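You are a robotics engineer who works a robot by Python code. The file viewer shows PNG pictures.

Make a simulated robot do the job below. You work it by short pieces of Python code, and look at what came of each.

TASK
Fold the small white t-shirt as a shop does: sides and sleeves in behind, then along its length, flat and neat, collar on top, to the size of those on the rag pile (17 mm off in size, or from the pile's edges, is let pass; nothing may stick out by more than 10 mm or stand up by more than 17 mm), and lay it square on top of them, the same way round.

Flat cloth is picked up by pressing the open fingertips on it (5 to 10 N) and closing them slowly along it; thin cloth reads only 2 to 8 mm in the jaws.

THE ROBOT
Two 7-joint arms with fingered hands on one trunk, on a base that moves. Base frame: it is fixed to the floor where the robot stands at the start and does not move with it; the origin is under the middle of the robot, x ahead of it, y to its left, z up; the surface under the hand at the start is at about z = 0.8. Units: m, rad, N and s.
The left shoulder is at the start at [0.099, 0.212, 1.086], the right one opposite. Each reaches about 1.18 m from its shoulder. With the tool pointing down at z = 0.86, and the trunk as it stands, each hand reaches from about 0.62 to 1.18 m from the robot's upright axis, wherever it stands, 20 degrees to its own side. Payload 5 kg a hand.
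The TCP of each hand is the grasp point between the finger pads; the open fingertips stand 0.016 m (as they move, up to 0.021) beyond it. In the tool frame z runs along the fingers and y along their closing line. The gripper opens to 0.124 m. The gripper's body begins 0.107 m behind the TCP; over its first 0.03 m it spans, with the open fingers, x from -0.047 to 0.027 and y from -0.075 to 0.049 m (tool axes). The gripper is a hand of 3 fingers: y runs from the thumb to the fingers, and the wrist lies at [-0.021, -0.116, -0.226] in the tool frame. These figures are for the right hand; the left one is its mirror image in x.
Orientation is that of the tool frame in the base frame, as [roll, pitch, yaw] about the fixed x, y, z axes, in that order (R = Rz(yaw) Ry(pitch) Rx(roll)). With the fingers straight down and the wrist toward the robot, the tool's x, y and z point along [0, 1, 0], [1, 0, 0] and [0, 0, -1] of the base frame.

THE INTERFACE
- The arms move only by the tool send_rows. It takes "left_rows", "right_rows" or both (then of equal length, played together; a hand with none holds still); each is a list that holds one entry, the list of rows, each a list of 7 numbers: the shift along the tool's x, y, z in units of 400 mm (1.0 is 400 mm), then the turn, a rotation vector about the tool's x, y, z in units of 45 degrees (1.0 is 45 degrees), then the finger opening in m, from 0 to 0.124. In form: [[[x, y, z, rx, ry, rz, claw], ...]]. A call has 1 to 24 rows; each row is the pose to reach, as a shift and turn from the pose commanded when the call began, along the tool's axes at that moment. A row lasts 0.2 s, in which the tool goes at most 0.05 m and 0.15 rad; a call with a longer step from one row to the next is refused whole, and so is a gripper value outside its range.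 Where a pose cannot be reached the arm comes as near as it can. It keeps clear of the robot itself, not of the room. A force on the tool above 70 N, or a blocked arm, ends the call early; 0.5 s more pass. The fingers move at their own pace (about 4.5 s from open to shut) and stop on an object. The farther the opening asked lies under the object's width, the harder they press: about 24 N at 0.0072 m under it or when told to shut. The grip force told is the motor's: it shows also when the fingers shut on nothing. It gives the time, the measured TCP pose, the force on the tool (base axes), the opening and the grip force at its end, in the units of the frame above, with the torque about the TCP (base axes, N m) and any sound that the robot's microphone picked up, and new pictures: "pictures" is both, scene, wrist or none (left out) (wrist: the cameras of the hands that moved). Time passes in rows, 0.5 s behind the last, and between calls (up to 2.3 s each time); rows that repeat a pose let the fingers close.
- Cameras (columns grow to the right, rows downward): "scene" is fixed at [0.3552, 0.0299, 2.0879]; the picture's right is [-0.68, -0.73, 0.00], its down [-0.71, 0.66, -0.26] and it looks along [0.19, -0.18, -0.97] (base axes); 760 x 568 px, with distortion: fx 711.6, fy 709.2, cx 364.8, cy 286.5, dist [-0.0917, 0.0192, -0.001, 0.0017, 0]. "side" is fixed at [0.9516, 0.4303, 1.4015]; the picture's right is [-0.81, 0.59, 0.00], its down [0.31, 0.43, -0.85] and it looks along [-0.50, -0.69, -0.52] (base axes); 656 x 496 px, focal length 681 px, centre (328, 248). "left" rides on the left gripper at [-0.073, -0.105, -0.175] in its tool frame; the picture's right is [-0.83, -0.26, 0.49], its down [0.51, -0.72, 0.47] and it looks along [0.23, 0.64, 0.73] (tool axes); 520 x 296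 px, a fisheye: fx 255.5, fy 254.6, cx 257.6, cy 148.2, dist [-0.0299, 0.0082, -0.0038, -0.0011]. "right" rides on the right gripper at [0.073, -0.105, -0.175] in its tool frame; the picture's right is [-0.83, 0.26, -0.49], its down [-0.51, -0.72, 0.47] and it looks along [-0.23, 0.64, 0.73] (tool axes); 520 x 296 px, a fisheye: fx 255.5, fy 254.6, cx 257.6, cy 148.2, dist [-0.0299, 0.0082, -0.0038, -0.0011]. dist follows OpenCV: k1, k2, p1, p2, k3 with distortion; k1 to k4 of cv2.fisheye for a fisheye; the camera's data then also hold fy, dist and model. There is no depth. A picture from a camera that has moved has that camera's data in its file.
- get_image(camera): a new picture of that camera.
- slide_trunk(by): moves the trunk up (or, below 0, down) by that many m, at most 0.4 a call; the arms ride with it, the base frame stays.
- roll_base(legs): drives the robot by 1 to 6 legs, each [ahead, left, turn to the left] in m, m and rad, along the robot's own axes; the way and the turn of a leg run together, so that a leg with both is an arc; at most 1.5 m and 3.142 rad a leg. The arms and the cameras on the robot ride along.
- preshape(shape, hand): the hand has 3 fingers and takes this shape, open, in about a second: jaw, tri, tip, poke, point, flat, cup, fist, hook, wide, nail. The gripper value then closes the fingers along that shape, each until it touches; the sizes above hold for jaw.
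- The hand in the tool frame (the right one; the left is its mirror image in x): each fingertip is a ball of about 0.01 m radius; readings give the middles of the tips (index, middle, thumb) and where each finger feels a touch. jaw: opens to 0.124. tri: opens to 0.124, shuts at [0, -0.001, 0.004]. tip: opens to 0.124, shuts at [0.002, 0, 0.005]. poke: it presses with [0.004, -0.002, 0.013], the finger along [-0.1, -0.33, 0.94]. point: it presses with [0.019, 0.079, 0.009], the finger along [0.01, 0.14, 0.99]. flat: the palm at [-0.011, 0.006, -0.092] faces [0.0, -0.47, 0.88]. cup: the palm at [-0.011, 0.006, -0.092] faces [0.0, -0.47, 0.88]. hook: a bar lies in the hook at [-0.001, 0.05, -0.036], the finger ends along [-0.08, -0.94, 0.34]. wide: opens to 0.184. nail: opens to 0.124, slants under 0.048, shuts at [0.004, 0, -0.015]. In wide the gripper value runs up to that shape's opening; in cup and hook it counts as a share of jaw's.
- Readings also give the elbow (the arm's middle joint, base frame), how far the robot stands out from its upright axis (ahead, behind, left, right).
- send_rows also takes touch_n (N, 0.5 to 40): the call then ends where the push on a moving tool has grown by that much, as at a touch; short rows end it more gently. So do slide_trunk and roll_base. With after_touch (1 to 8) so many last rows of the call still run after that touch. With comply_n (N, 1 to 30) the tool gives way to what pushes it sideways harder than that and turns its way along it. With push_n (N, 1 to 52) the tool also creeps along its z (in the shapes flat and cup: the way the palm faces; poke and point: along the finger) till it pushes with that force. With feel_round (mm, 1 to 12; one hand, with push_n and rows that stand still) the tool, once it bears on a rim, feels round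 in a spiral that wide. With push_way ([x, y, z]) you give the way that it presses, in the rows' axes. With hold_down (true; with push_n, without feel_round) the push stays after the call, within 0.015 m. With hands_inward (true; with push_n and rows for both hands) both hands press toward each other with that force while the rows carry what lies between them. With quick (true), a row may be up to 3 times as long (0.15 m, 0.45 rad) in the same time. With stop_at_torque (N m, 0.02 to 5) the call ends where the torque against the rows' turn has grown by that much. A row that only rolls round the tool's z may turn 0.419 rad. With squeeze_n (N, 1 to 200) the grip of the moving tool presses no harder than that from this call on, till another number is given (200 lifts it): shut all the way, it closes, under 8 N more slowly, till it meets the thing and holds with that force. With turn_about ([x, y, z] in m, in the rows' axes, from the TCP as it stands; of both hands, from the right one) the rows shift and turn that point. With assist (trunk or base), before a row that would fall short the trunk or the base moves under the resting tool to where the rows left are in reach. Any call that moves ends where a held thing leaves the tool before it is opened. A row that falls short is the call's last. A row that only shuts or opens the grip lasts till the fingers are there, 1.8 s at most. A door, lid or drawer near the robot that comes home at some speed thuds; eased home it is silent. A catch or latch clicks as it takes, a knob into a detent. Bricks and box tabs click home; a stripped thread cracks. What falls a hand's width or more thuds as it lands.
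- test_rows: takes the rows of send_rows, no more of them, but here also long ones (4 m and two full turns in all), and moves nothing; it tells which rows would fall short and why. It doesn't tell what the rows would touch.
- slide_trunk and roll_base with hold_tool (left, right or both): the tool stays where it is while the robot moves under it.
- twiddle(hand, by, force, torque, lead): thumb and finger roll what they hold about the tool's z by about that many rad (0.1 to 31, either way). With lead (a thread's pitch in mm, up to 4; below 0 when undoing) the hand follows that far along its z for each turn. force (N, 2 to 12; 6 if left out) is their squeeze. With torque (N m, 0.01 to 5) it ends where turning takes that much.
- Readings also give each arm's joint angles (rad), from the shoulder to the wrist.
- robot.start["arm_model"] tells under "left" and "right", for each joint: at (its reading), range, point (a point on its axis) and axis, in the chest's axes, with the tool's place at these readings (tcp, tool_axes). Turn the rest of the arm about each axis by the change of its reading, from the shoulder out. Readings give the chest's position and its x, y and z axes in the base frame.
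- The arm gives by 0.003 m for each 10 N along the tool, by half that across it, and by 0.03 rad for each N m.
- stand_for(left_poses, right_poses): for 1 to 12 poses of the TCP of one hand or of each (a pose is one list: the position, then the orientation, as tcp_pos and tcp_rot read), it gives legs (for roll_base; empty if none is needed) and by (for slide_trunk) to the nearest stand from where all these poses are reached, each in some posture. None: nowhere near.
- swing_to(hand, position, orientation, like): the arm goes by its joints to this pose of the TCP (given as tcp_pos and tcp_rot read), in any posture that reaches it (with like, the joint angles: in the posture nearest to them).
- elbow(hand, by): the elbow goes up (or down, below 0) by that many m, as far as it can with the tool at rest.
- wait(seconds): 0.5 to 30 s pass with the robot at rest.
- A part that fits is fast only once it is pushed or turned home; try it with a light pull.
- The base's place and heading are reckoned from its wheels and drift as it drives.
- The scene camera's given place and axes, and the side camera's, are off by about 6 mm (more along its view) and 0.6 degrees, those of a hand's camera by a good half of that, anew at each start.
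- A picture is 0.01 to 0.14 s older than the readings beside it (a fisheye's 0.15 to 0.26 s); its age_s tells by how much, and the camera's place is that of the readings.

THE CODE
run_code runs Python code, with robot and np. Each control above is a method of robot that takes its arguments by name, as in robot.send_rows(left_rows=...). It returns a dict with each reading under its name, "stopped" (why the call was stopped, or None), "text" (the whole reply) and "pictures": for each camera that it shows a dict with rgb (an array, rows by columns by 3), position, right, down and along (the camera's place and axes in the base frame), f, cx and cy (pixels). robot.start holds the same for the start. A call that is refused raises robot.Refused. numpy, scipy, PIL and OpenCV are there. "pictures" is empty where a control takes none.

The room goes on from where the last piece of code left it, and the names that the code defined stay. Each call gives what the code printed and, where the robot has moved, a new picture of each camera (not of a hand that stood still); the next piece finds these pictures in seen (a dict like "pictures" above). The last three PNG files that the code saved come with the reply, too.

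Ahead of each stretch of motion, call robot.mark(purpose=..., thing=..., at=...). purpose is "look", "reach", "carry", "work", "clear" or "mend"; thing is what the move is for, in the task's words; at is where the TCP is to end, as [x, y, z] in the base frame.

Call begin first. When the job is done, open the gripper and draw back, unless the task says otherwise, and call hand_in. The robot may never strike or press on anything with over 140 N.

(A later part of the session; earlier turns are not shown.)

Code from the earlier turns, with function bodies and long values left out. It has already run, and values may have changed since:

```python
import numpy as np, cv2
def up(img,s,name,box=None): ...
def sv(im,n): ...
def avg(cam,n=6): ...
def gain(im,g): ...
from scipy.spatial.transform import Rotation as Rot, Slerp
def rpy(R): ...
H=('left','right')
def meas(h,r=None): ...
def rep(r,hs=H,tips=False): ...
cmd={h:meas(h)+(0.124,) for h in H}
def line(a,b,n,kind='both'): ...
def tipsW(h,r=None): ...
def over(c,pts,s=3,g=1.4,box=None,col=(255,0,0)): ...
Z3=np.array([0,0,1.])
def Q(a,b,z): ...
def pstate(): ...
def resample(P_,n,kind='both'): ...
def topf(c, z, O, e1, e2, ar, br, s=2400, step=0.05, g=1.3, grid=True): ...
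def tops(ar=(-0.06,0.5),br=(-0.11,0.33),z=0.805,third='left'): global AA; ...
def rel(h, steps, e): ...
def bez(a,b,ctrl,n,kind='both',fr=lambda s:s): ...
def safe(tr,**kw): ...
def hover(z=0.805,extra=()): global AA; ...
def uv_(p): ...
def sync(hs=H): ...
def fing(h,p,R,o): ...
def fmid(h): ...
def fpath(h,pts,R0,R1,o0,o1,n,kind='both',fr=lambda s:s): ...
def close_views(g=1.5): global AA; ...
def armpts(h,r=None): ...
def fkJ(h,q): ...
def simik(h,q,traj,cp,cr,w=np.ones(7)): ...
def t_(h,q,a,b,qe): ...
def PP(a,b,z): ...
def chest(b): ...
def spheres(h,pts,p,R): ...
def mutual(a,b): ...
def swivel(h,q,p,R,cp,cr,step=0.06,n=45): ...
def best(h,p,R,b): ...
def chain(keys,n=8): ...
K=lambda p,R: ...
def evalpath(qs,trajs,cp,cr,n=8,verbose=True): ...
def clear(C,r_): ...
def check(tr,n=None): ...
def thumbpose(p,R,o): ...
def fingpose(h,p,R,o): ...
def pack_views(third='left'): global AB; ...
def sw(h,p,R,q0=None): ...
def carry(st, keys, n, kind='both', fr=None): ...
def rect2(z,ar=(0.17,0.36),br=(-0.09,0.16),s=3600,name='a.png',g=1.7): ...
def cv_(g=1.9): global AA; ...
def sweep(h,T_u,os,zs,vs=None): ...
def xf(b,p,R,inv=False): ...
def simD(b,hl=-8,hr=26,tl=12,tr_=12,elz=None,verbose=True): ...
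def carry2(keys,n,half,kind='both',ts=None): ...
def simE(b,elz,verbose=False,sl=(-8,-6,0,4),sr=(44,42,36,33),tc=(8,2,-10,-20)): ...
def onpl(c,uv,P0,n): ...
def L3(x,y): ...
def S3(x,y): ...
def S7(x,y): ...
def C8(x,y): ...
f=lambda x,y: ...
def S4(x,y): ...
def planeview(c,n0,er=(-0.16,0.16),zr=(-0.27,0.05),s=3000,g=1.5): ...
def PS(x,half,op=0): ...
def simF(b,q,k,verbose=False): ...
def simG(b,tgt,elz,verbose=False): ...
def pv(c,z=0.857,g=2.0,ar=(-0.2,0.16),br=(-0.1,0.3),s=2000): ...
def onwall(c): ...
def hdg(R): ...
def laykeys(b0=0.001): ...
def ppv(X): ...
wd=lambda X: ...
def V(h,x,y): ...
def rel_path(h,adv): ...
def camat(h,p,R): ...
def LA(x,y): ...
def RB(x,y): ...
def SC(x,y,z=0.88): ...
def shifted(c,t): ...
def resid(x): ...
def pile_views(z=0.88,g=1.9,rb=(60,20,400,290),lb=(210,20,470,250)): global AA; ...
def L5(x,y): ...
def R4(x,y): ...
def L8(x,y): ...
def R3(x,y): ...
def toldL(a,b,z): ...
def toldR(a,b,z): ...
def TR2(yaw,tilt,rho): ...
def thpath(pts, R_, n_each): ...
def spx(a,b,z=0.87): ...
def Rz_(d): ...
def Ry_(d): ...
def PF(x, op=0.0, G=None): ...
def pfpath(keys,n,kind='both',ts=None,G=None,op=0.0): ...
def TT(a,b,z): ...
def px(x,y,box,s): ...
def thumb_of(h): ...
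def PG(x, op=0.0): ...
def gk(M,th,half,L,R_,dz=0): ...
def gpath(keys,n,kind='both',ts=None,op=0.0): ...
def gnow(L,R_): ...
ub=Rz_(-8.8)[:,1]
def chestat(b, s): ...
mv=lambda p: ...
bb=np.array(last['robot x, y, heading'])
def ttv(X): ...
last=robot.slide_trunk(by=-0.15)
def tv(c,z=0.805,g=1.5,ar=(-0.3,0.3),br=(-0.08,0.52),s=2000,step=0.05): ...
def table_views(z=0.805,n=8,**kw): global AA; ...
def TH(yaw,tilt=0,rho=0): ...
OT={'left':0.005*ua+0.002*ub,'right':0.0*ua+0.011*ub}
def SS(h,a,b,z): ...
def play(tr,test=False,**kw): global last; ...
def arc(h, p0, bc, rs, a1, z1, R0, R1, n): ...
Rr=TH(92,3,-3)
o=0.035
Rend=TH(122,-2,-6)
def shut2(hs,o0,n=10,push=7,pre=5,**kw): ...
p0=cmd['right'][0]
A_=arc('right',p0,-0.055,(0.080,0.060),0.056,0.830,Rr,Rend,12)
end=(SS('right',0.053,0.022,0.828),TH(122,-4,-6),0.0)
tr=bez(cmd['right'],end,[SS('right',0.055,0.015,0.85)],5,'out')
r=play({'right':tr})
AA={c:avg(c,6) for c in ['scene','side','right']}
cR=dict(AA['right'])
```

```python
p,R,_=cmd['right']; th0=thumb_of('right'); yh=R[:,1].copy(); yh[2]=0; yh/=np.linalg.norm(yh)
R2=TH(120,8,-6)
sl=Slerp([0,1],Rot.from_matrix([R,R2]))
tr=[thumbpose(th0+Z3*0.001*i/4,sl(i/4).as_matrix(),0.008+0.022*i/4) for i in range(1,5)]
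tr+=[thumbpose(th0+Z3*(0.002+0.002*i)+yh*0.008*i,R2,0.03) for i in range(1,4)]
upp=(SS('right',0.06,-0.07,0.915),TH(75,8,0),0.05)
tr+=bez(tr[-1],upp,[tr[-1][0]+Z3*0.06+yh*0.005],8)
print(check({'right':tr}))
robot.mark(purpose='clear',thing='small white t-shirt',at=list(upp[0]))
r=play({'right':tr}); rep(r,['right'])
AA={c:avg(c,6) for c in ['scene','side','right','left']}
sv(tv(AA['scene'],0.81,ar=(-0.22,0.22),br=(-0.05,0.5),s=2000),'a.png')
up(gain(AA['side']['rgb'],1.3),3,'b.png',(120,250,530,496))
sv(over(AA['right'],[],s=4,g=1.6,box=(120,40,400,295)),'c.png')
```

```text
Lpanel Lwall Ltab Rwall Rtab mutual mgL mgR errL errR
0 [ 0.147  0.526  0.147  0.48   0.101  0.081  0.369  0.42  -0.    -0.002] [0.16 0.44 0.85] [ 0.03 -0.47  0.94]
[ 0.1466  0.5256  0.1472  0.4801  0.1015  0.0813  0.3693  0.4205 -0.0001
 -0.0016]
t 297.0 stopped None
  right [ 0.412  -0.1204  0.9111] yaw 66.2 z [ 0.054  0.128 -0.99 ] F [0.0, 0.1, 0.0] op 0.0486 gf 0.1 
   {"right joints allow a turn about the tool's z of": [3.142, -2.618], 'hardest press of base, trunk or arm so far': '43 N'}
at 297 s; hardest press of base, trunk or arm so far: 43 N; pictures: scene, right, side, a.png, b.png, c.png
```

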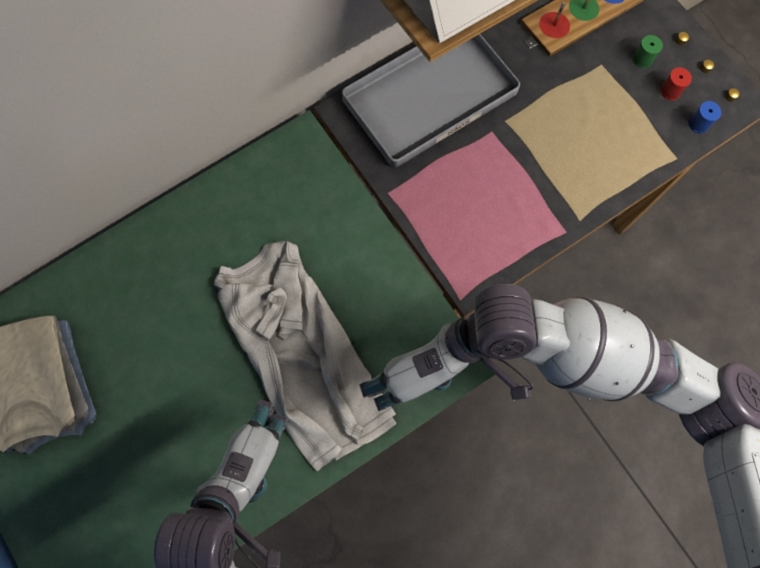

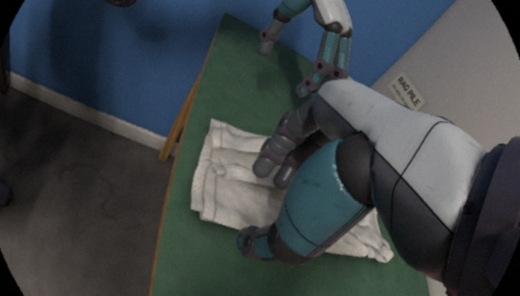

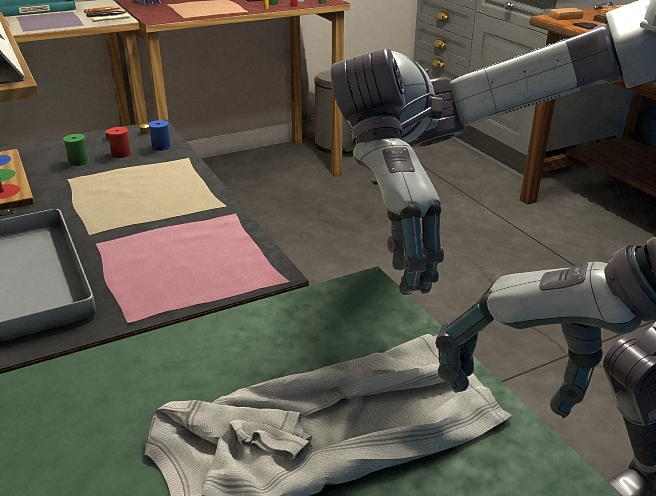

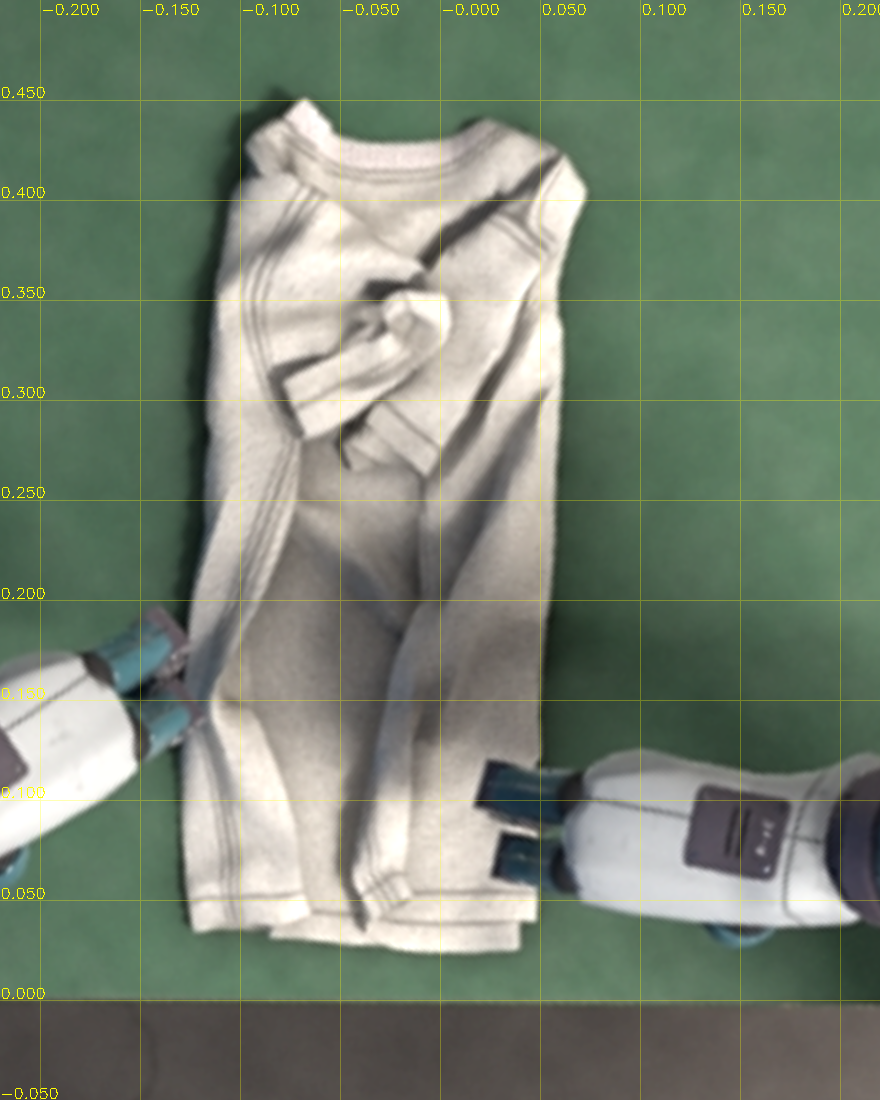

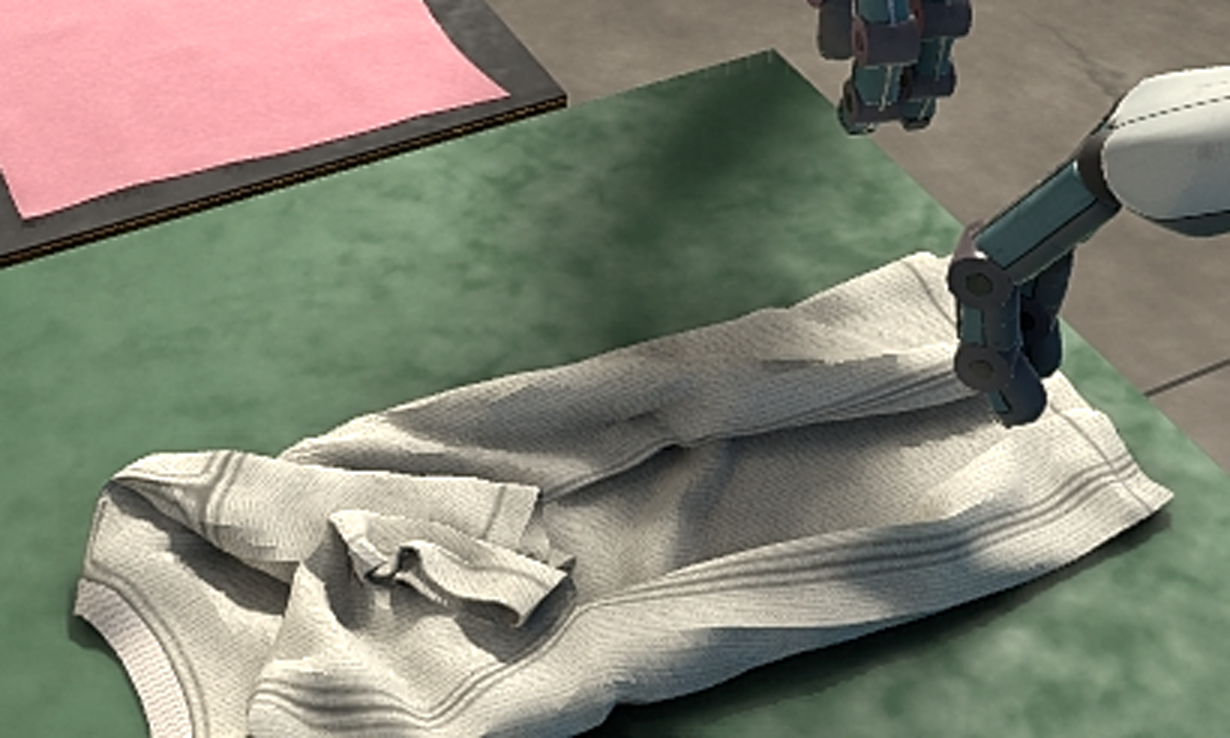

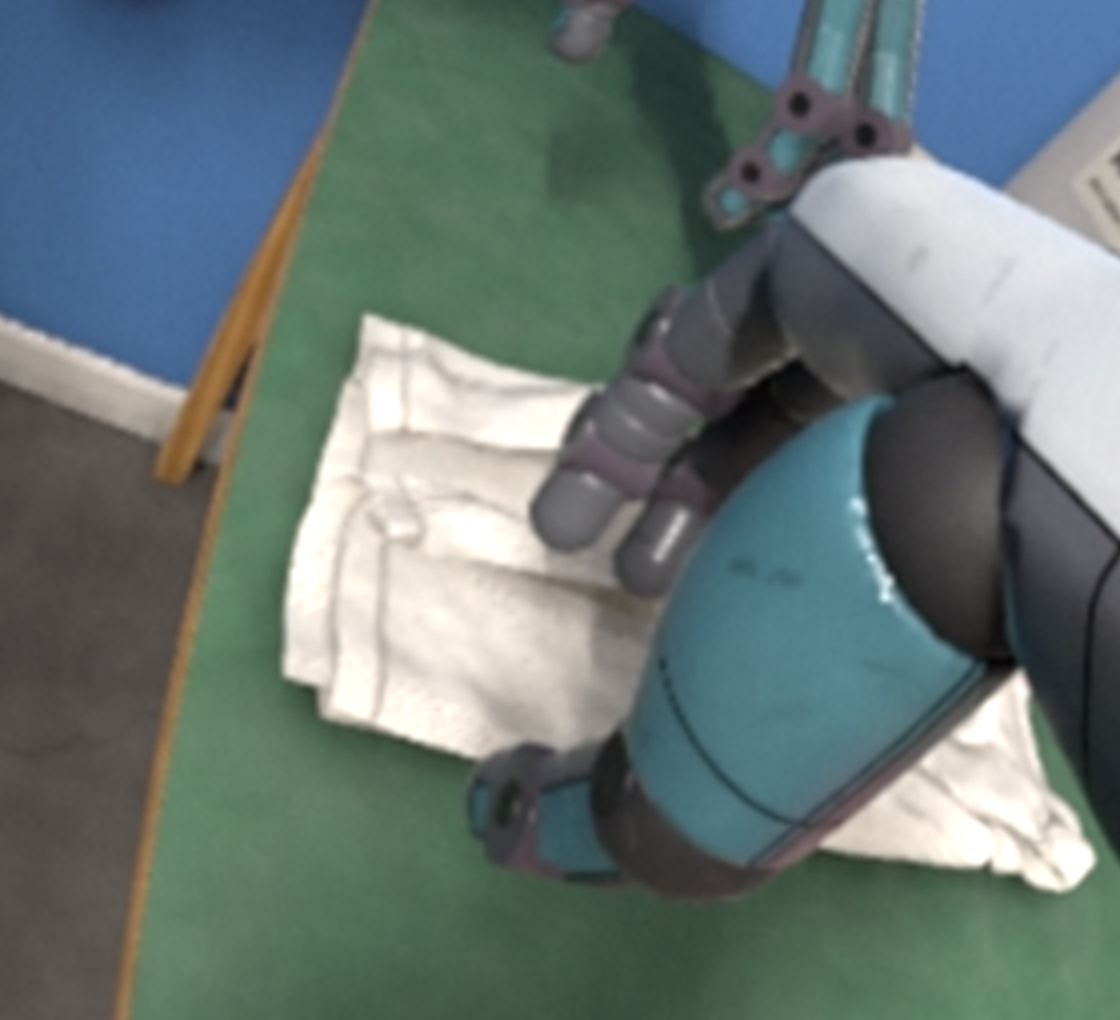

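```python
NP=np.array([0,-0.47,0.88]); NP/=np.linalg.norm(NP)
def flatpose(h,P,R,pt=(0.0,0.095,-0.035),o=0.1):
    # P: world place of a point on the underside of the flat fingers
    t=np.array(pt)+np.array([0.0035 if h=='left' else -0.0035,0,0]); return (np.array(P)-R@t,R,o)
RL=TH(-6,23,-8); RR=TH(2,23,6)
hl=flatpose('left',SS('left',0.20,0.165,0.935),RL,o=0.08); hr=flatpose('right',SS('right',0.20,-0.11,0.935),RR,o=0.08)
print(ttv(hl[0]),ttv(hr[0]))
tr={'left':line(cmd['left'],hl,11),'right':line(cmd['right'],hr,11)}
print(check(tr))
lowl=flatpose('left',SS('left',0.20,0.10,0.81),RL,o=0.08)
print(check({'left':tr['left']+line(hl,lowl,6),'right':tr['right']+[hr]*6}))
```

```text
[0.1203 0.1577 0.8668] [ 0.1259 -0.1129  0.8664]
   Lpanel Lwall Ltab Rwall Rtab mutual mgL mgR errL errR
0 [ 0.147  0.51   0.129  0.502  0.135  0.13   0.393  0.493 -0.002 -0.002] [0.05 0.39 0.74] [-0.03 -0.44  0.83]
[ 0.1469  0.5098  0.1294  0.5019  0.1346  0.1305  0.3934  0.4925 -0.0019
 -0.002 ]
   Lpanel Lwall Ltab Rwall Rtab mutual mgL mgR errL errR
0 [ 0.147  0.509  0.011  0.502  0.135  0.11   0.393  0.493 -0.002 -0.002] [-0.01  0.35  0.7 ] [-0.03 -0.44  0.83]
[ 0.1469  0.5091  0.0109  0.5019  0.1346  0.1099  0.3934  0.4925 -0.0019
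 -0.002 ]
at 297 s; hardest press of base, trunk or arm so far: 43 N; pictures: none, as the robot has not moved
```

```python
for s in [0.05,0.12,0.2,0.28]: print(s,chestat(bb,s)[0])
print([ (k,v) for k,v in last.items() if 'stands' in k])
```

```text
0.05 [-0.249   0.0608  1.1465]
0.12 [-0.2635  0.063   1.2146]
0.2 [-0.2799  0.0656  1.2924]
0.28 [-0.2964  0.0682  1.3702]
[('stands out', [0.86, 0.29, 0.52, 0.58])]
at 297 s; hardest press of base, trunk or arm so far: 43 N; pictures: none, as the robot has not moved
```

```python
for s,dx in [(0.05,0),(0.2,0),(0.2,0.1)]:
    b_=np.array(bb,float)+[dx*np.cos(bb[2]),dx*np.sin(bb[2]),0]
    cp,cr=chestat(b_,s)
    for h,pose_ in [('left',lowl),('left',flatpose('left',SS('left',0.38,0.06,0.82),RL)),('right',flatpose('right',SS('right',0.20,-0.02,0.81),RR)),('right',flatpose('right',SS('right',0.38,-0.02,0.82),RR))]:
        o_=simik(h,last[h+'_joint angles'],line(cmd[h],pose_,20),cp,cr)
        sw_=swivel(h,o_[-1][0],pose_[0],pose_[1],cp,cr)
        print(s,dx,h,ttv(pose_[0]),'default el',o_[-1][1][3].round(2),'tab %.3f'%clear(*spheres(h,o_[-1][1],*pose_[:2]))[2],' swivel:',[(round(x[1][3][2],2),round(x[2],2),round(clear(*spheres(h,x[1],*pose_[:2]))[2],3)) for x in sw_[::8] if x[2]>0.1])
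```

```text
0.05 0 left [0.1203 0.0927 0.7418] default el [-0.02  0.33  0.69] tab 0.011  swivel: [(np.float64(1.07), np.float64(0.59), np.float64(0.011)), (np.float64(1.0), np.float64(0.59), np.float64(0.011)), (np.float64(0.92), np.float64(0.59), np.float64(0.011)), (np.float64(0.85), np.float64(0.59), np.float64(0.011)), (np.float64(0.78), np.float64(0.59), np.float64(0.011)), (np.float64(0.71), np.float64(0.59), np.float64(0.011)), (np.float64(0.68), np.float64(0.51), np.float64(0.011)), (np.float64(0.69), np.float64(0.24), np.float64(0.011))]
0.05 0 left [0.3003 0.0527 0.7518] default el [0.11 0.25 0.77] tab -0.016  swivel: [(np.float64(1.12), np.float64(0.5), np.float64(0.021)), (np.float64(1.05), np.float64(0.81), np.float64(0.021)), (np.float64(0.97), np.float64(0.95), np.float64(0.021)), (np.float64(0.9), np.float64(0.89), np.float64(0.021)), (np.float64(0.84), np.float64(0.77), np.float64(-0.003)), (np.float64(0.79), np.float64(0.6), np.float64(-0.015)), (np.float64(0.76), np.float64(0.42), np.float64(-0.015)), (np.float64(0.77), np.float64(0.2), np.float64(-0.01))]
0.05 0 right [ 0.1259 -0.0229  0.7414] default el [-0.04 -0.34  0.76] tab 0.011  swivel: [(np.float64(1.21), np.float64(0.16), np.float64(0.011)), (np.float64(1.13), np.float64(0.44), np.float64(0.011)), (np.float64(1.04), np.float64(0.65), np.float64(0.011)), (np.float64(0.95), np.float64(0.65), np.float64(0.011)), (np.float64(0.87), np.float64(0.65), np.float64(0.011)), (np.float64(0.79), np.float64(0.65), np.float64(0.011)), (np.float64(0.73), np.float64(0.65), np.float64(0.011)), (np.float64(0.69), np.float64(0.47), np.float64(0.011)), (np.float64(0.69), np.float64(0.21), np.float64(0.011))]
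0.05 0 right [ 0.3059 -0.0229  0.7514] default el [ 0.07 -0.29  0.82] tab -0.010  swivel: [(np.float64(1.14), np.float64(0.37), np.float64(0.021)), (np.float64(1.07), np.float64(0.69), np.float64(0.021)), (np.float64(0.99), np.float64(0.83), np.float64(0.021)), (np.float64(0.92), np.float64(0.8), np.float64(0.021)), (np.float64(0.85), np.float64(0.7), np.float64(-0.001)), (np.float64(0.81), np.float64(0.56), np.float64(-0.014)), (np.float64(0.78), np.float64(0.37), np.float64(-0.016)), (np.float64(0.78), np.float64(0.15), np.float64(-0.008))]
0.2 0 left [0.1203 0.0927 0.7418] default el [-0.09  0.28  0.83] tab 0.011  swivel: [(np.float64(1.11), np.float64(0.8), np.float64(0.011)), (np.float64(1.04), np.float64(0.88), np.float64(0.011)), (np.float64(0.98), np.float64(0.88), np.float64(0.011)), (np.float64(0.92), np.float64(0.88), np.float64(0.011)), (np.float64(0.87), np.float64(0.79), np.float64(0.011)), (np.float64(0.83), np.float64(0.6), np.float64(0.011)), (np.float64(0.82), np.float64(0.4), np.float64(0.011)), (np.float64(0.83), np.float64(0.17), np.float64(0.011))]
0.2 0 left [0.3003 0.0527 0.7518] default el [0.07 0.21 0.92] tab 0.021  swivel: [(np.float64(1.14), np.float64(0.61), np.float64(0.021)), (np.float64(1.09), np.float64(0.79), np.float64(0.021)), (np.float64(1.04), np.float64(0.78), np.float64(0.021)), (np.float64(0.99), np.float64(0.72), np.float64(0.021)), (np.float64(0.95), np.float64(0.62), np.float64(0.021)), (np.float64(0.92), np.float64(0.48), np.float64(0.021)), (np.float64(0.91), np.float64(0.34), np.float64(0.021)), (np.float64(0.92), np.float64(0.17), np.float64(0.021))]
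0.2 0 right [ 0.1259 -0.0229  0.7414] default el [-0.12 -0.25  0.85] tab 0.011  swivel: [(np.float64(1.2), np.float64(0.29), np.float64(0.011)), (np.float64(1.13), np.float64(0.6), np.float64(0.011)), (np.float64(1.06), np.float64(0.92), np.float64(0.011)), (np.float64(0.99), np.float64(0.91), np.float64(0.011)), (np.float64(0.92), np.float64(0.82), np.float64(0.011)), (np.float64(0.87), np.float64(0.68), np.float64(0.011)), (np.float64(0.84), np.float64(0.52), np.float64(0.011)), (np.float64(0.83), np.float64(0.3), np.float64(0.011))]
0.2 0 right [ 0.3059 -0.0229  0.7514] default el [ 0.03 -0.21  0.94] tab 0.021  swivel: [(np.float64(1.2), np.float64(0.15), np.float64(0.021)), (np.float64(1.15), np.float64(0.48), np.float64(0.021)), (np.float64(1.1), np.float64(0.67), np.float64(0.021)), (np.float64(1.05), np.float64(0.67), np.float64(0.021)), (np.float64(1.0), np.float64(0.62), np.float64(0.021)), (np.float64(0.96), np.float64(0.52), np.float64(0.021)), (np.float64(0.93), np.float64(0.4), np.float64(0.021)), (np.float64(0.93), np.float64(0.25), np.float64(0.021))]
0.2 0.1 left [0.1203 0.0927 0.7418] default el [-0.09  0.29  0.81] tab 0.011  swivel: [(np.float64(1.08), np.float64(0.64), np.float64(0.011)), (np.float64(1.02), np.float64(0.64), np.float64(0.011)), (np.float64(0.96), np.float64(0.64), np.float64(0.011)), (np.float64(0.9), np.float64(0.64), np.float64(0.011)), (np.float64(0.85), np.float64(0.64), np.float64(0.011)), (np.float64(0.82), np.float64(0.61), np.float64(0.011)), (np.float64(0.81), np.float64(0.4), np.float64(0.011)), (np.float64(0.82), np.float64(0.16), np.float64(0.011))]
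0.2 0.1 left [0.3003 0.0527 0.7518] default el [0.08 0.22 0.85] tab 0.018  swivel: [(np.float64(1.13), np.float64(0.7), np.float64(0.021)), (np.float64(1.07), np.float64(0.96), np.float64(0.021)), (np.float64(1.0), np.float64(0.93), np.float64(0.021)), (np.float64(0.94), np.float64(0.84), np.float64(0.021)), (np.float64(0.89), np.float64(0.7), np.float64(0.021)), (np.float64(0.86), np.float64(0.52), np.float64(0.017)), (np.float64(0.85), np.float64(0.35), np.float64(0.019)), (np.float64(0.87), np.float64(0.14), np.float64(0.021))]
0.2 0.1 right [ 0.1259 -0.0229  0.7414] default el [-0.11 -0.27  0.83] tab 0.011  swivel: [(np.float64(1.18), np.float64(0.33), np.float64(0.011)), (np.float64(1.11), np.float64(0.63), np.float64(0.011)), (np.float64(1.03), np.float64(0.7), np.float64(0.011)), (np.float64(0.96), np.float64(0.7), np.float64(0.011)), (np.float64(0.9), np.float64(0.7), np.float64(0.011)), (np.float64(0.85), np.float64(0.7), np.float64(0.011)), (np.float64(0.82), np.float64(0.56), np.float64(0.011)), (np.float64(0.81), np.float64(0.33), np.float64(0.011))]
0.2 0.1 right [ 0.3059 -0.0229  0.7514] default el [ 0.05 -0.25  0.88] tab 0.017  swivel: [(np.float64(1.22), np.float64(0.24), np.float64(0.021)), (np.float64(1.15), np.float64(0.56), np.float64(0.021)), (np.float64(1.08), np.float64(0.84), np.float64(0.021)), (np.float64(1.01), np.float64(0.83), np.float64(0.021)), (np.float64(0.95), np.float64(0.75), np.float64(0.021)), (np.float64(0.9), np.float64(0.62), np.float64(0.02)), (np.float64(0.87), np.float64(0.47), np.float64(0.016)), (np.float64(0.86), np.float64(0.28), np.float64(0.02))]
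at 297 s; hardest press of base, trunk or arm so far: 43 N; pictures: none, as the robot has not moved
```

```python
robot.mark(purpose='reach',thing='small white t-shirt',at=list(cmd['left'][0]))
before={h:meas(h) for h in H}
AB={c:avg(c,6) for c in ['scene','side','right','left']}
last=robot.slide_trunk(by=0.15,hold_tool='both'); rep(last)
last=robot.roll_base(legs=[[0.10,0,0]],hold_tool='both'); rep(last)
print([(k,v) for k,v in last.items() if 'base' in k or 'elbow' in k or 'chest' in k])
for h in H: print(h,(meas(h)[0]-before[h][0]).round(4))
```

```text
t 299.9 stopped None
  left [0.4849 0.123  0.9241] yaw -58.8 z [ 0.049 -0.073 -0.996] F [0.3, 0.1, 0.4] op 0.0786 gf 0.0 
  right [ 0.4117 -0.1203  0.9106] yaw 66.2 z [ 0.053  0.125 -0.991] F [0.2, -0.4, -0.4] op 0.0486 gf 0.1 
   {'hardest press of base, trunk or arm so far': '43 N'}
t 302.7 stopped None
  left [0.4876 0.1217 0.9251] yaw -58.9 z [ 0.049 -0.072 -0.996] F [0.3, 0.2, 0.7] op 0.0786 gf 0.1 
  right [ 0.4138 -0.1208  0.9114] yaw 66.2 z [ 0.055  0.124 -0.991] F [-0.2, -0.3, -0.1] op 0.0486 gf 0.0 
   {'hardest press of base, trunk or arm so far': '43 N'}
[('left_elbow', [0.117, 0.4749, 0.9321]), ('right_elbow', [0.0189, -0.514, 1.0409]), ('chest position', [-0.1779, 0.0518, 1.2927]), ('chest axes', [[0.9085, -0.1533, -0.3888], [0.1664, 0.9861, 0.0], [0.3834, -0.0647, 0.9213]]), ('hardest press of base, trunk or arm so far', '43 N')]
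left [ 0.0025 -0.0011  0.0004]
right [ 0.0018 -0.0004  0.0003]
at 303 s; hardest press of base, trunk or arm so far: 43 N; pictures: scene, side
```

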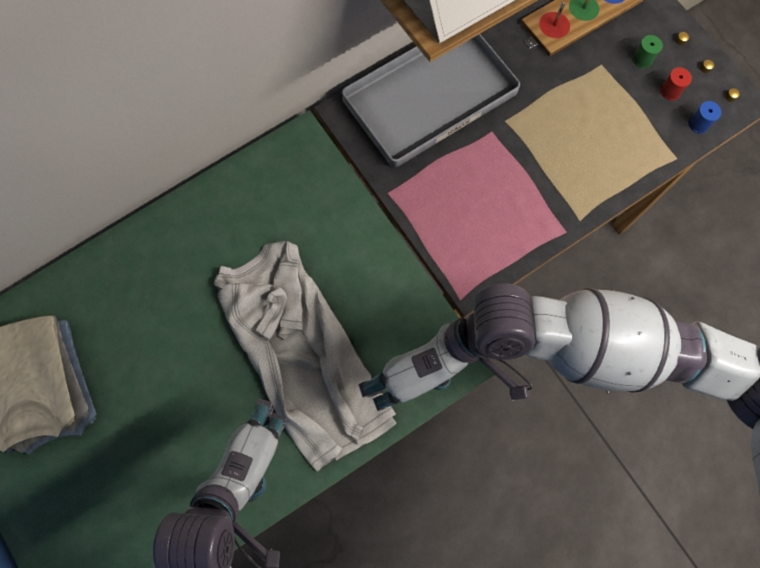

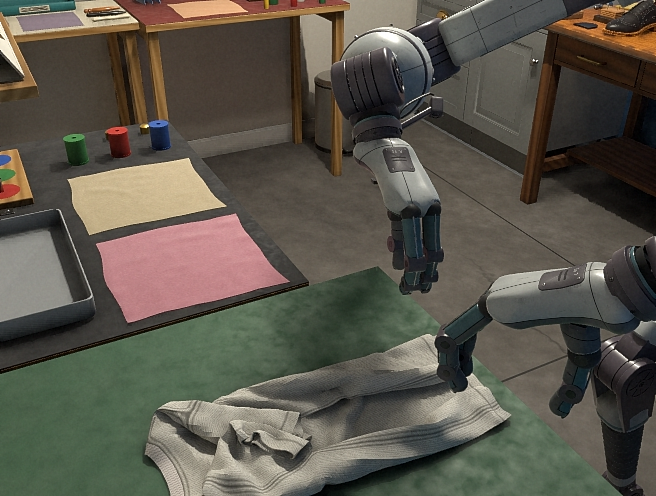

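```python
print(last['text'][:900])
bb=np.array(bb,float)+[0.1*np.cos(bb[2]),0.1*np.sin(bb[2]),0]
for h in H: cmd[h]=(*meas(h),cmd[h][2])
AA={c:avg(c,6) for c in ['scene','side','right','left']}
for h in H:
    c0=dict(AB[h]); c1=dict(AA[h]); kw=dict(ar=(-0.15,0.1),br=(-0.03,0.14),s=2000,step=10)
    i0=tv(c0,0.81,**kw); i1=tv(c1,0.81,**kw)
    print(h,np.array(cv2.phaseCorrelate(i0.mean(2),i1.mean(2),cv2.createHanningWindow(i0.shape[1::-1],cv2.CV_64F))[0])/2000)
tr={'left':line(cmd['left'],hl,11),'right':line(cmd['right'],hr,11)}
print(check(tr))
robot.mark(purpose='reach',thing='small white t-shirt',at=list(hl[0]))
r=safe(tr); rep(r)
last=robot.preshape(shape='flat',hand='left'); last=robot.preshape(shape='flat',hand='right'); rep(last,H,True)
print([(k,v) for k,v in last.items() if 'elbow' in k])
```

```text
t: 302.7
left_tcp_pos: [0.4876, 0.1217, 0.9251]
left_tcp_rot: [3.054, -0.005, 0.543]
left_force: [0.3, 0.2, 0.7]
left_torque: [0.01, 0.07, -0.01]
left_opening: 0.0786
left_finger_force: 0.1
left_shape: jaw
left_fingertips: [[-0.0099, 0.0489, 0.0046], [0.016, 0.0498, 0.0053], [-0.0001, -0.0509, 0.0032]]
left_joint angles: [0.833, 0.583, -0.288, 1.946, 1.002, -1.419, -0.297]
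left_elbow: [0.117, 0.4749, 0.9321]
right_tcp_pos: [0.4138, -0.1208, 0.9114]
right_tcp_rot: [3.006, 0.0, 2.726]
right_force: [-0.2, -0.3, -0.1]
right_torque: [0.06, -0.02, 0.0]
right_opening: 0.0486
right_finger_force: 0.0
right_shape: jaw
right_fingertips: [[0.0087, 0.0352, 0.0053], [-0.0147, 0.0351, 0.0048], [0.0015, -0.0345, 0.0025]]
right_joint angles: [1.171, 0.77, -0.878, 1.878, 1.433, -1.091, -0.518]
right_elbow: [0.0189, -0.514, 1.0409]
trunk travel left (down, up): [-0.475, 0.088]
robot x, y, heading: [-0.2191
left [ 0.0006 -0.0002]
right [-0.0014 -0.0007]
   Lpanel Lwall Ltab Rwall Rtab mutual mgL mgR errL errR
0 [ 0.116  0.51   0.136  0.502  0.136  0.13   0.43   0.445 -0.002 -0.002] [-0.03  0.36  0.83] [-0.08 -0.4   0.88]
[ 0.1164  0.5098  0.1359  0.5019  0.1363  0.1305  0.4302  0.4446 -0.0018
 -0.0017]
t 305.6 stopped None
  left [0.5084 0.1075 0.8665] yaw -11.3 z [ 0.345 -0.227 -0.911] F [0.6, 0.3, 0.3] op 0.0786 gf 0.1 
  right [ 0.4724 -0.1613  0.8666] yaw -9.6 z [ 0.399  0.051 -0.915] F [-0.2, -0.5, -0.7] op 0.0791 gf 0.0 
   {"left joints allow a turn about the tool's z of": [4.712, -2.094], "right joints allow a turn about the tool's z of": [2.094, -4.887], 'hardest press of base, trunk or arm so far': '43 N'}
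t 307.4 stopped None
  left [0.5083 0.1075 0.8664] yaw -11.3 z [ 0.345 -0.227 -0.911] F [0.3, 0.4, 0.3] op 0.0 gf 0.0 [[-0.0156, 0.119, -0.03], [0.0155, 0.1312, -0.0247], [-0.0513, 0.0692, -0.0582]]
  right [ 0.4725 -0.1612  0.8669] yaw -9.6 z [ 0.399  0.051 -0.915] F [0.5, -0.6, 0.0] op 0.1191 gf 0.0 [[0.0169, 0.1158, -0.0271], [-0.015, 0.1227, -0.016], [0.0559, 0.0664, -0.0563]]
   {'hardest press of base, trunk or arm so far': '43 N'}
[('left_elbow', [-0.0311, 0.3621, 0.8271]), ('right_elbow', [-0.0819, -0.3958, 0.8828])]
at 307 s; hardest press of base, trunk or arm so far: 43 N; pictures: scene, right, left, side
```

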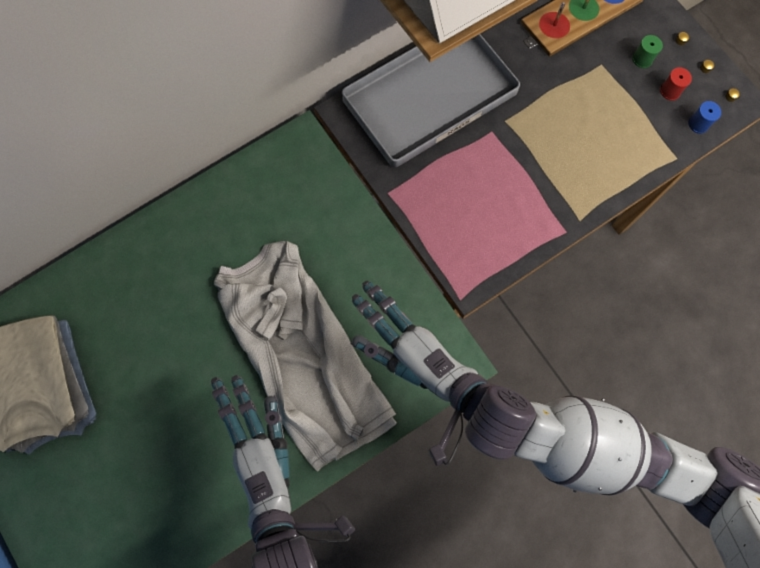

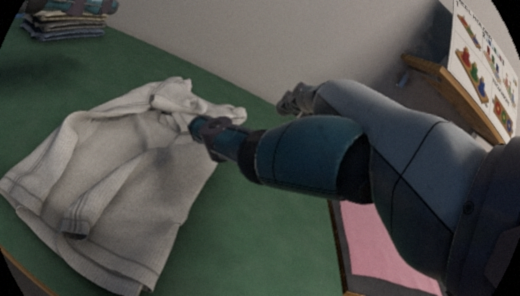

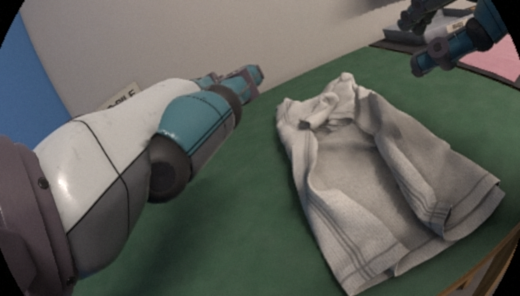

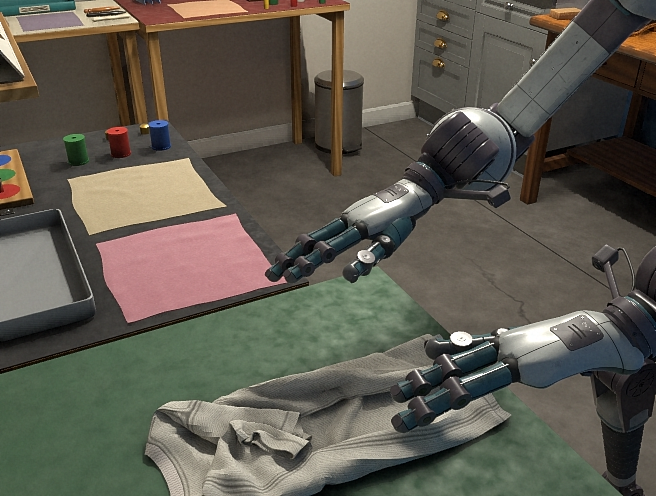

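```python
AA={c:avg(c,6) for c in ['scene','side','right','left']}
sv(over(AA['left'],tipsW('left'),s=4,g=1.5,box=(180,30,520,296)),'a.png')
sv(over(AA['right'],tipsW('right'),s=4,g=1.7,box=(0,50,340,296)),'b.png')
up(gain(AA['side']['rgb'],1.3),3,'c.png',(230,130,656,450))
g=robot.get_image(camera='left'); print(g.keys())
for h in H: print(h,[ttv(x+OT[h]) for x in tipsW(h)], ttv(AA[h]['position']))
```

```text
dict_keys(['stopped', 'text', 'taken', 'pictures'])
left [array([0.2223, 0.1448, 0.9421]), array([0.2387, 0.174 , 0.9376]), array([0.1621, 0.1165, 0.9535])] [-0.0497  0.1201  0.9954]
right [array([ 0.222 , -0.0899,  0.9384]), array([ 0.2337, -0.1205,  0.9275]), array([ 0.164 , -0.0538,  0.9502])] [-0.0393 -0.0569  0.9931]
at 307 s; hardest press of base, trunk or arm so far: 43 N; pictures: a.png, b.png, c.png
```

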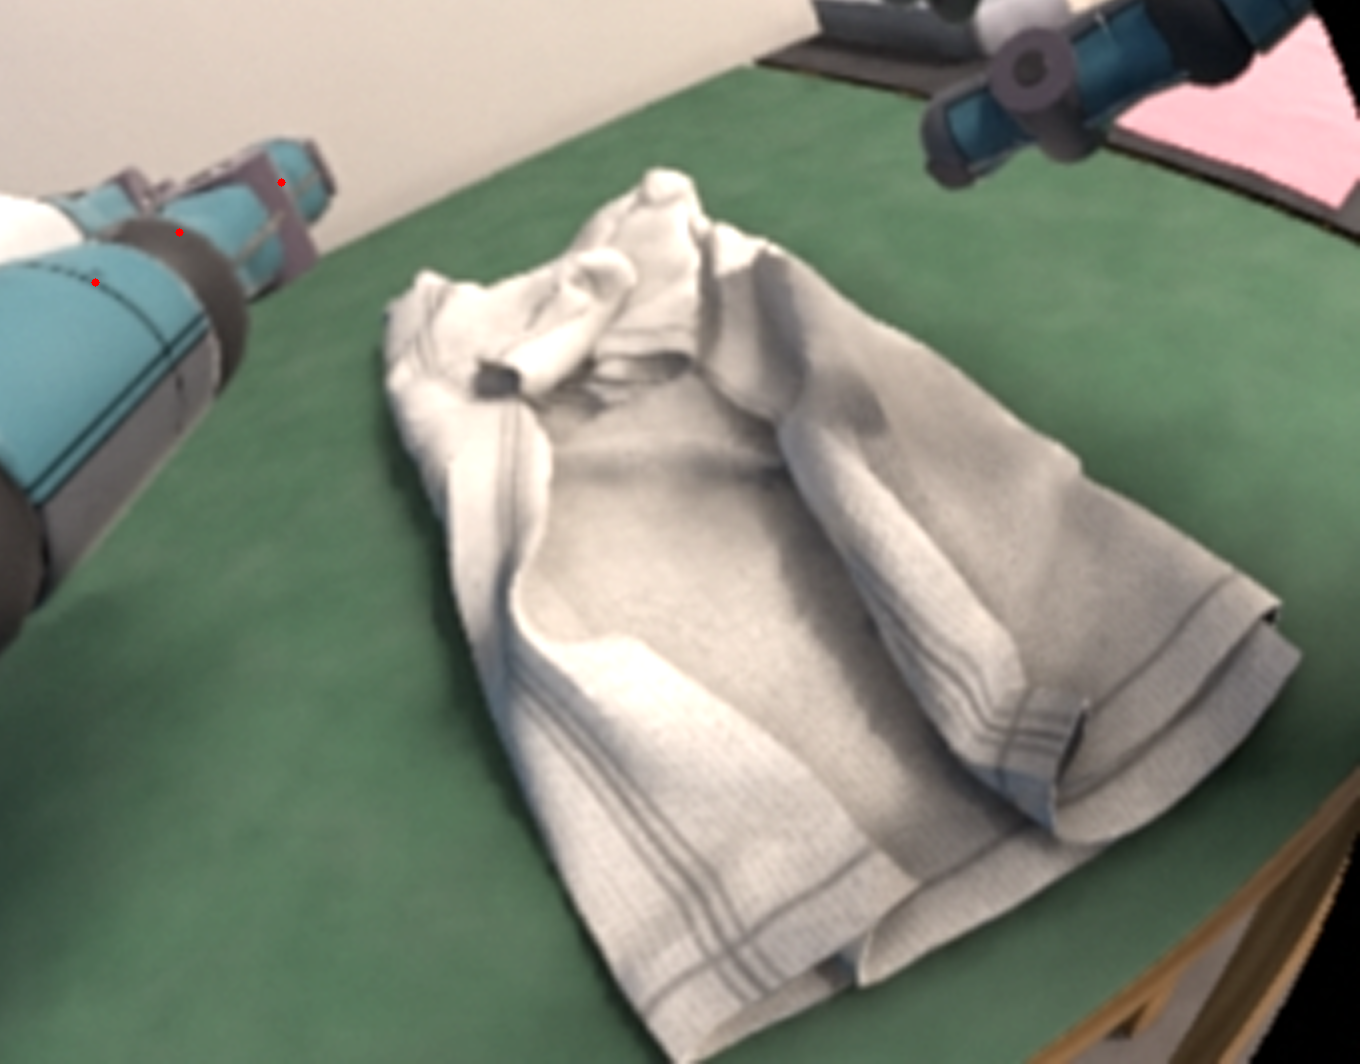

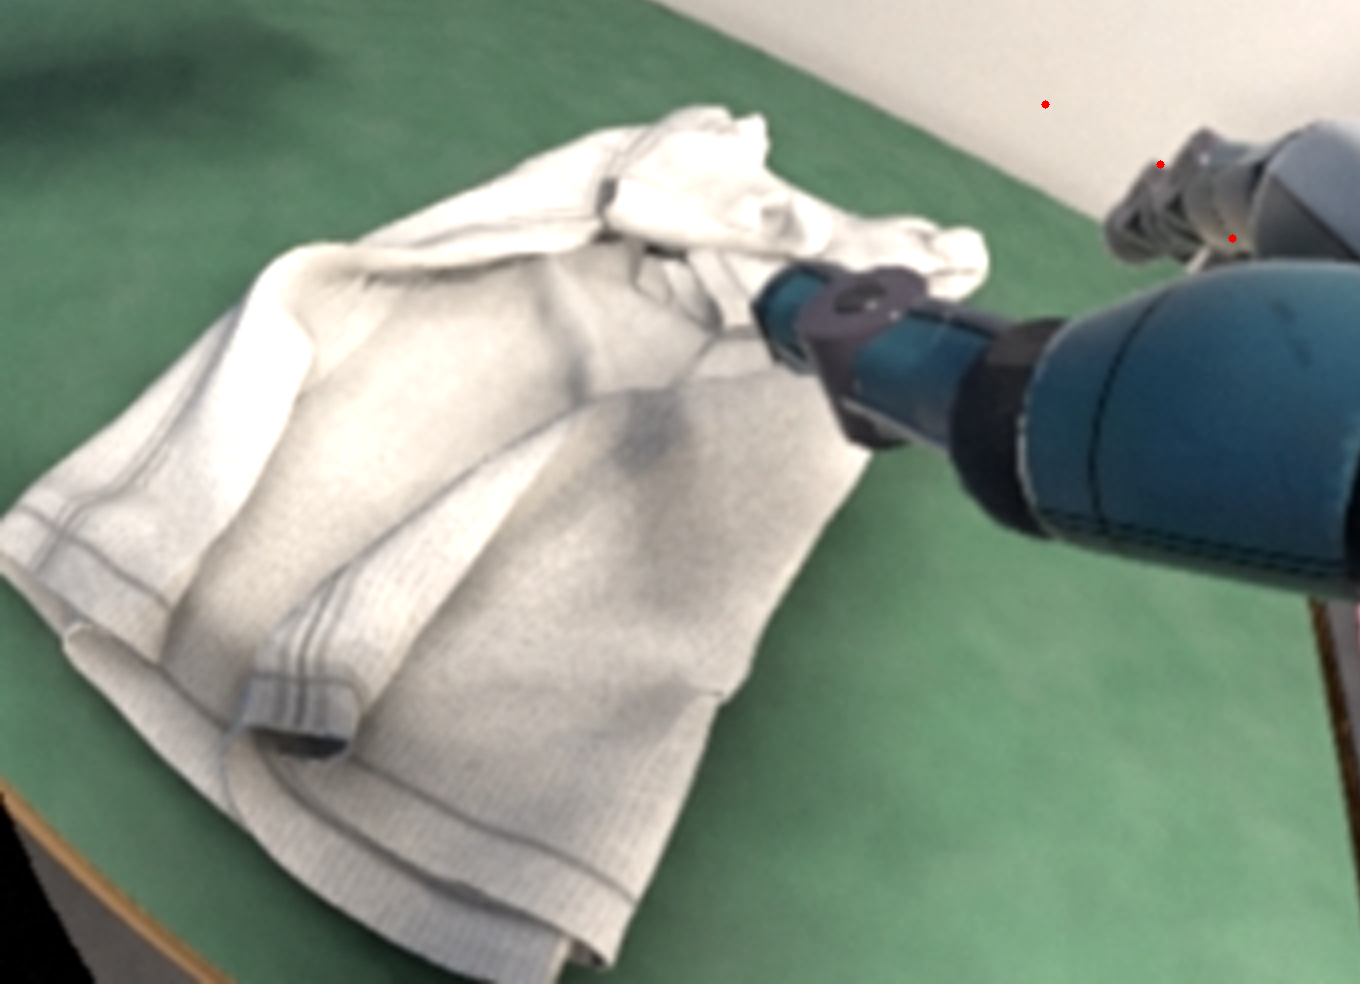

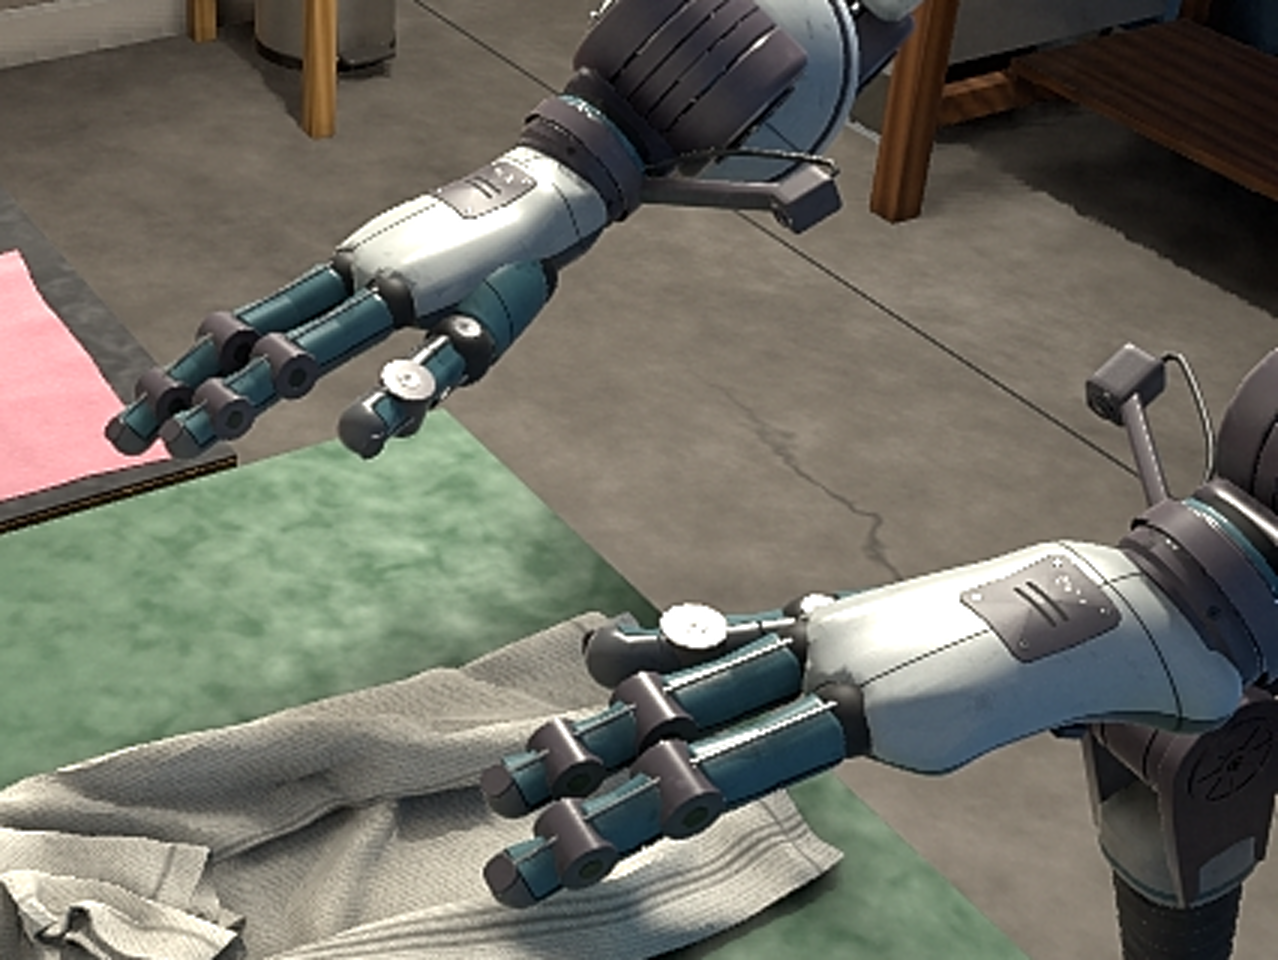

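```python
def fp(h,a,b,z,R): 
    return (SS(h,a,b,z)-R@np.array([0,0.125,-0.027]),R,0.124)
for h in H: cmd[h]=(cmd[h][0],cmd[h][1],0.124)
RL=TH(-6,25,-7)
k0=fp('left',0.225,0.158,0.852,RL); k1=fp('left',0.225,0.128,0.838,RL); k2=fp('left',0.225,0.098,0.827,RL)
tr=bez(cmd['left'],k0,[k0[0]+ub*0.02+Z3*0.02],6,'both')+line(k0,k1,4,'lin')+line(k1,k2,4,'lin')
print(check({'left':tr}))
robot.mark(purpose='work',thing='small white t-shirt',at=list(k2[0]))
r=safe({'left':tr}); rep(r,H,True)
r=play({'left':[cmd['left']]*8},push_n=10); rep(r,['left'],True)
for h in H: print(h,[ttv(x+OT[h]) for x in tipsW(h)])
```

```text
Lpanel Lwall Ltab Rwall Rtab mutual mgL mgR errL errR
0 [ 0.245  0.511  0.017  0.502  0.136  0.12   0.45   0.453 -0.001 -0.   ] [-0.09  0.31  0.81] [-0.08 -0.4   0.88]
[ 0.2455  0.5106  0.0169  0.5019  0.1363  0.1198  0.4503  0.4535 -0.0007
 -0.    ]
t 310.8 stopped None
  left [0.4963 0.0483 0.7497] yaw -11.4 z [ 0.381 -0.21  -0.901] F [0.5, 0.5, 0.4] op 0.0 gf 0.0 [[-0.0156, 0.119, -0.03], [0.0155, 0.1312, -0.0247], [-0.0513, 0.0692, -0.0582]]
  right [ 0.4723 -0.161   0.8661] yaw -9.6 z [ 0.399  0.049 -0.916] F [0.5, -0.8, -0.4] op 0.1191 gf 0.0 [[0.0171, 0.1186, -0.0299], [-0.0147, 0.1307, -0.0245], [0.0515, 0.0695, -0.0579]]
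   {"left joints allow a turn about the tool's z of": [5.061, -2.618], 'hardest press of base, trunk or arm so far': '43 N'}
t 312.9 stopped None
  left [0.4954 0.0459 0.7301] yaw -11.2 z [ 0.397 -0.213 -0.893] F [1.5, 1.0, 7.4] op 0.0 gf 0.1 [[-0.0164, 0.1192, -0.0306], [0.0145, 0.1327, -0.0259], [-0.0513, 0.0692, -0.0582]]
   {'left_mean force': [0.78, 0.75, 3.07], 'right_mean force': [0.11, -1.1, -0.29], "left joints allow a turn about the tool's z of": [5.061, -2.793], 'hardest press of base, trunk or arm so far': '43 N'}
left [array([0.2149, 0.0809, 0.8111]), array([0.2321, 0.1102, 0.8091]), array([0.1548, 0.0524, 0.8182])]
right [array([ 0.2229, -0.09  ,  0.9416]), array([ 0.2371, -0.1212,  0.938 ]), array([ 0.1658, -0.0582,  0.9518])]
at 313 s; hardest press of base, trunk or arm so far: 43 N; pictures: scene, left, side
```

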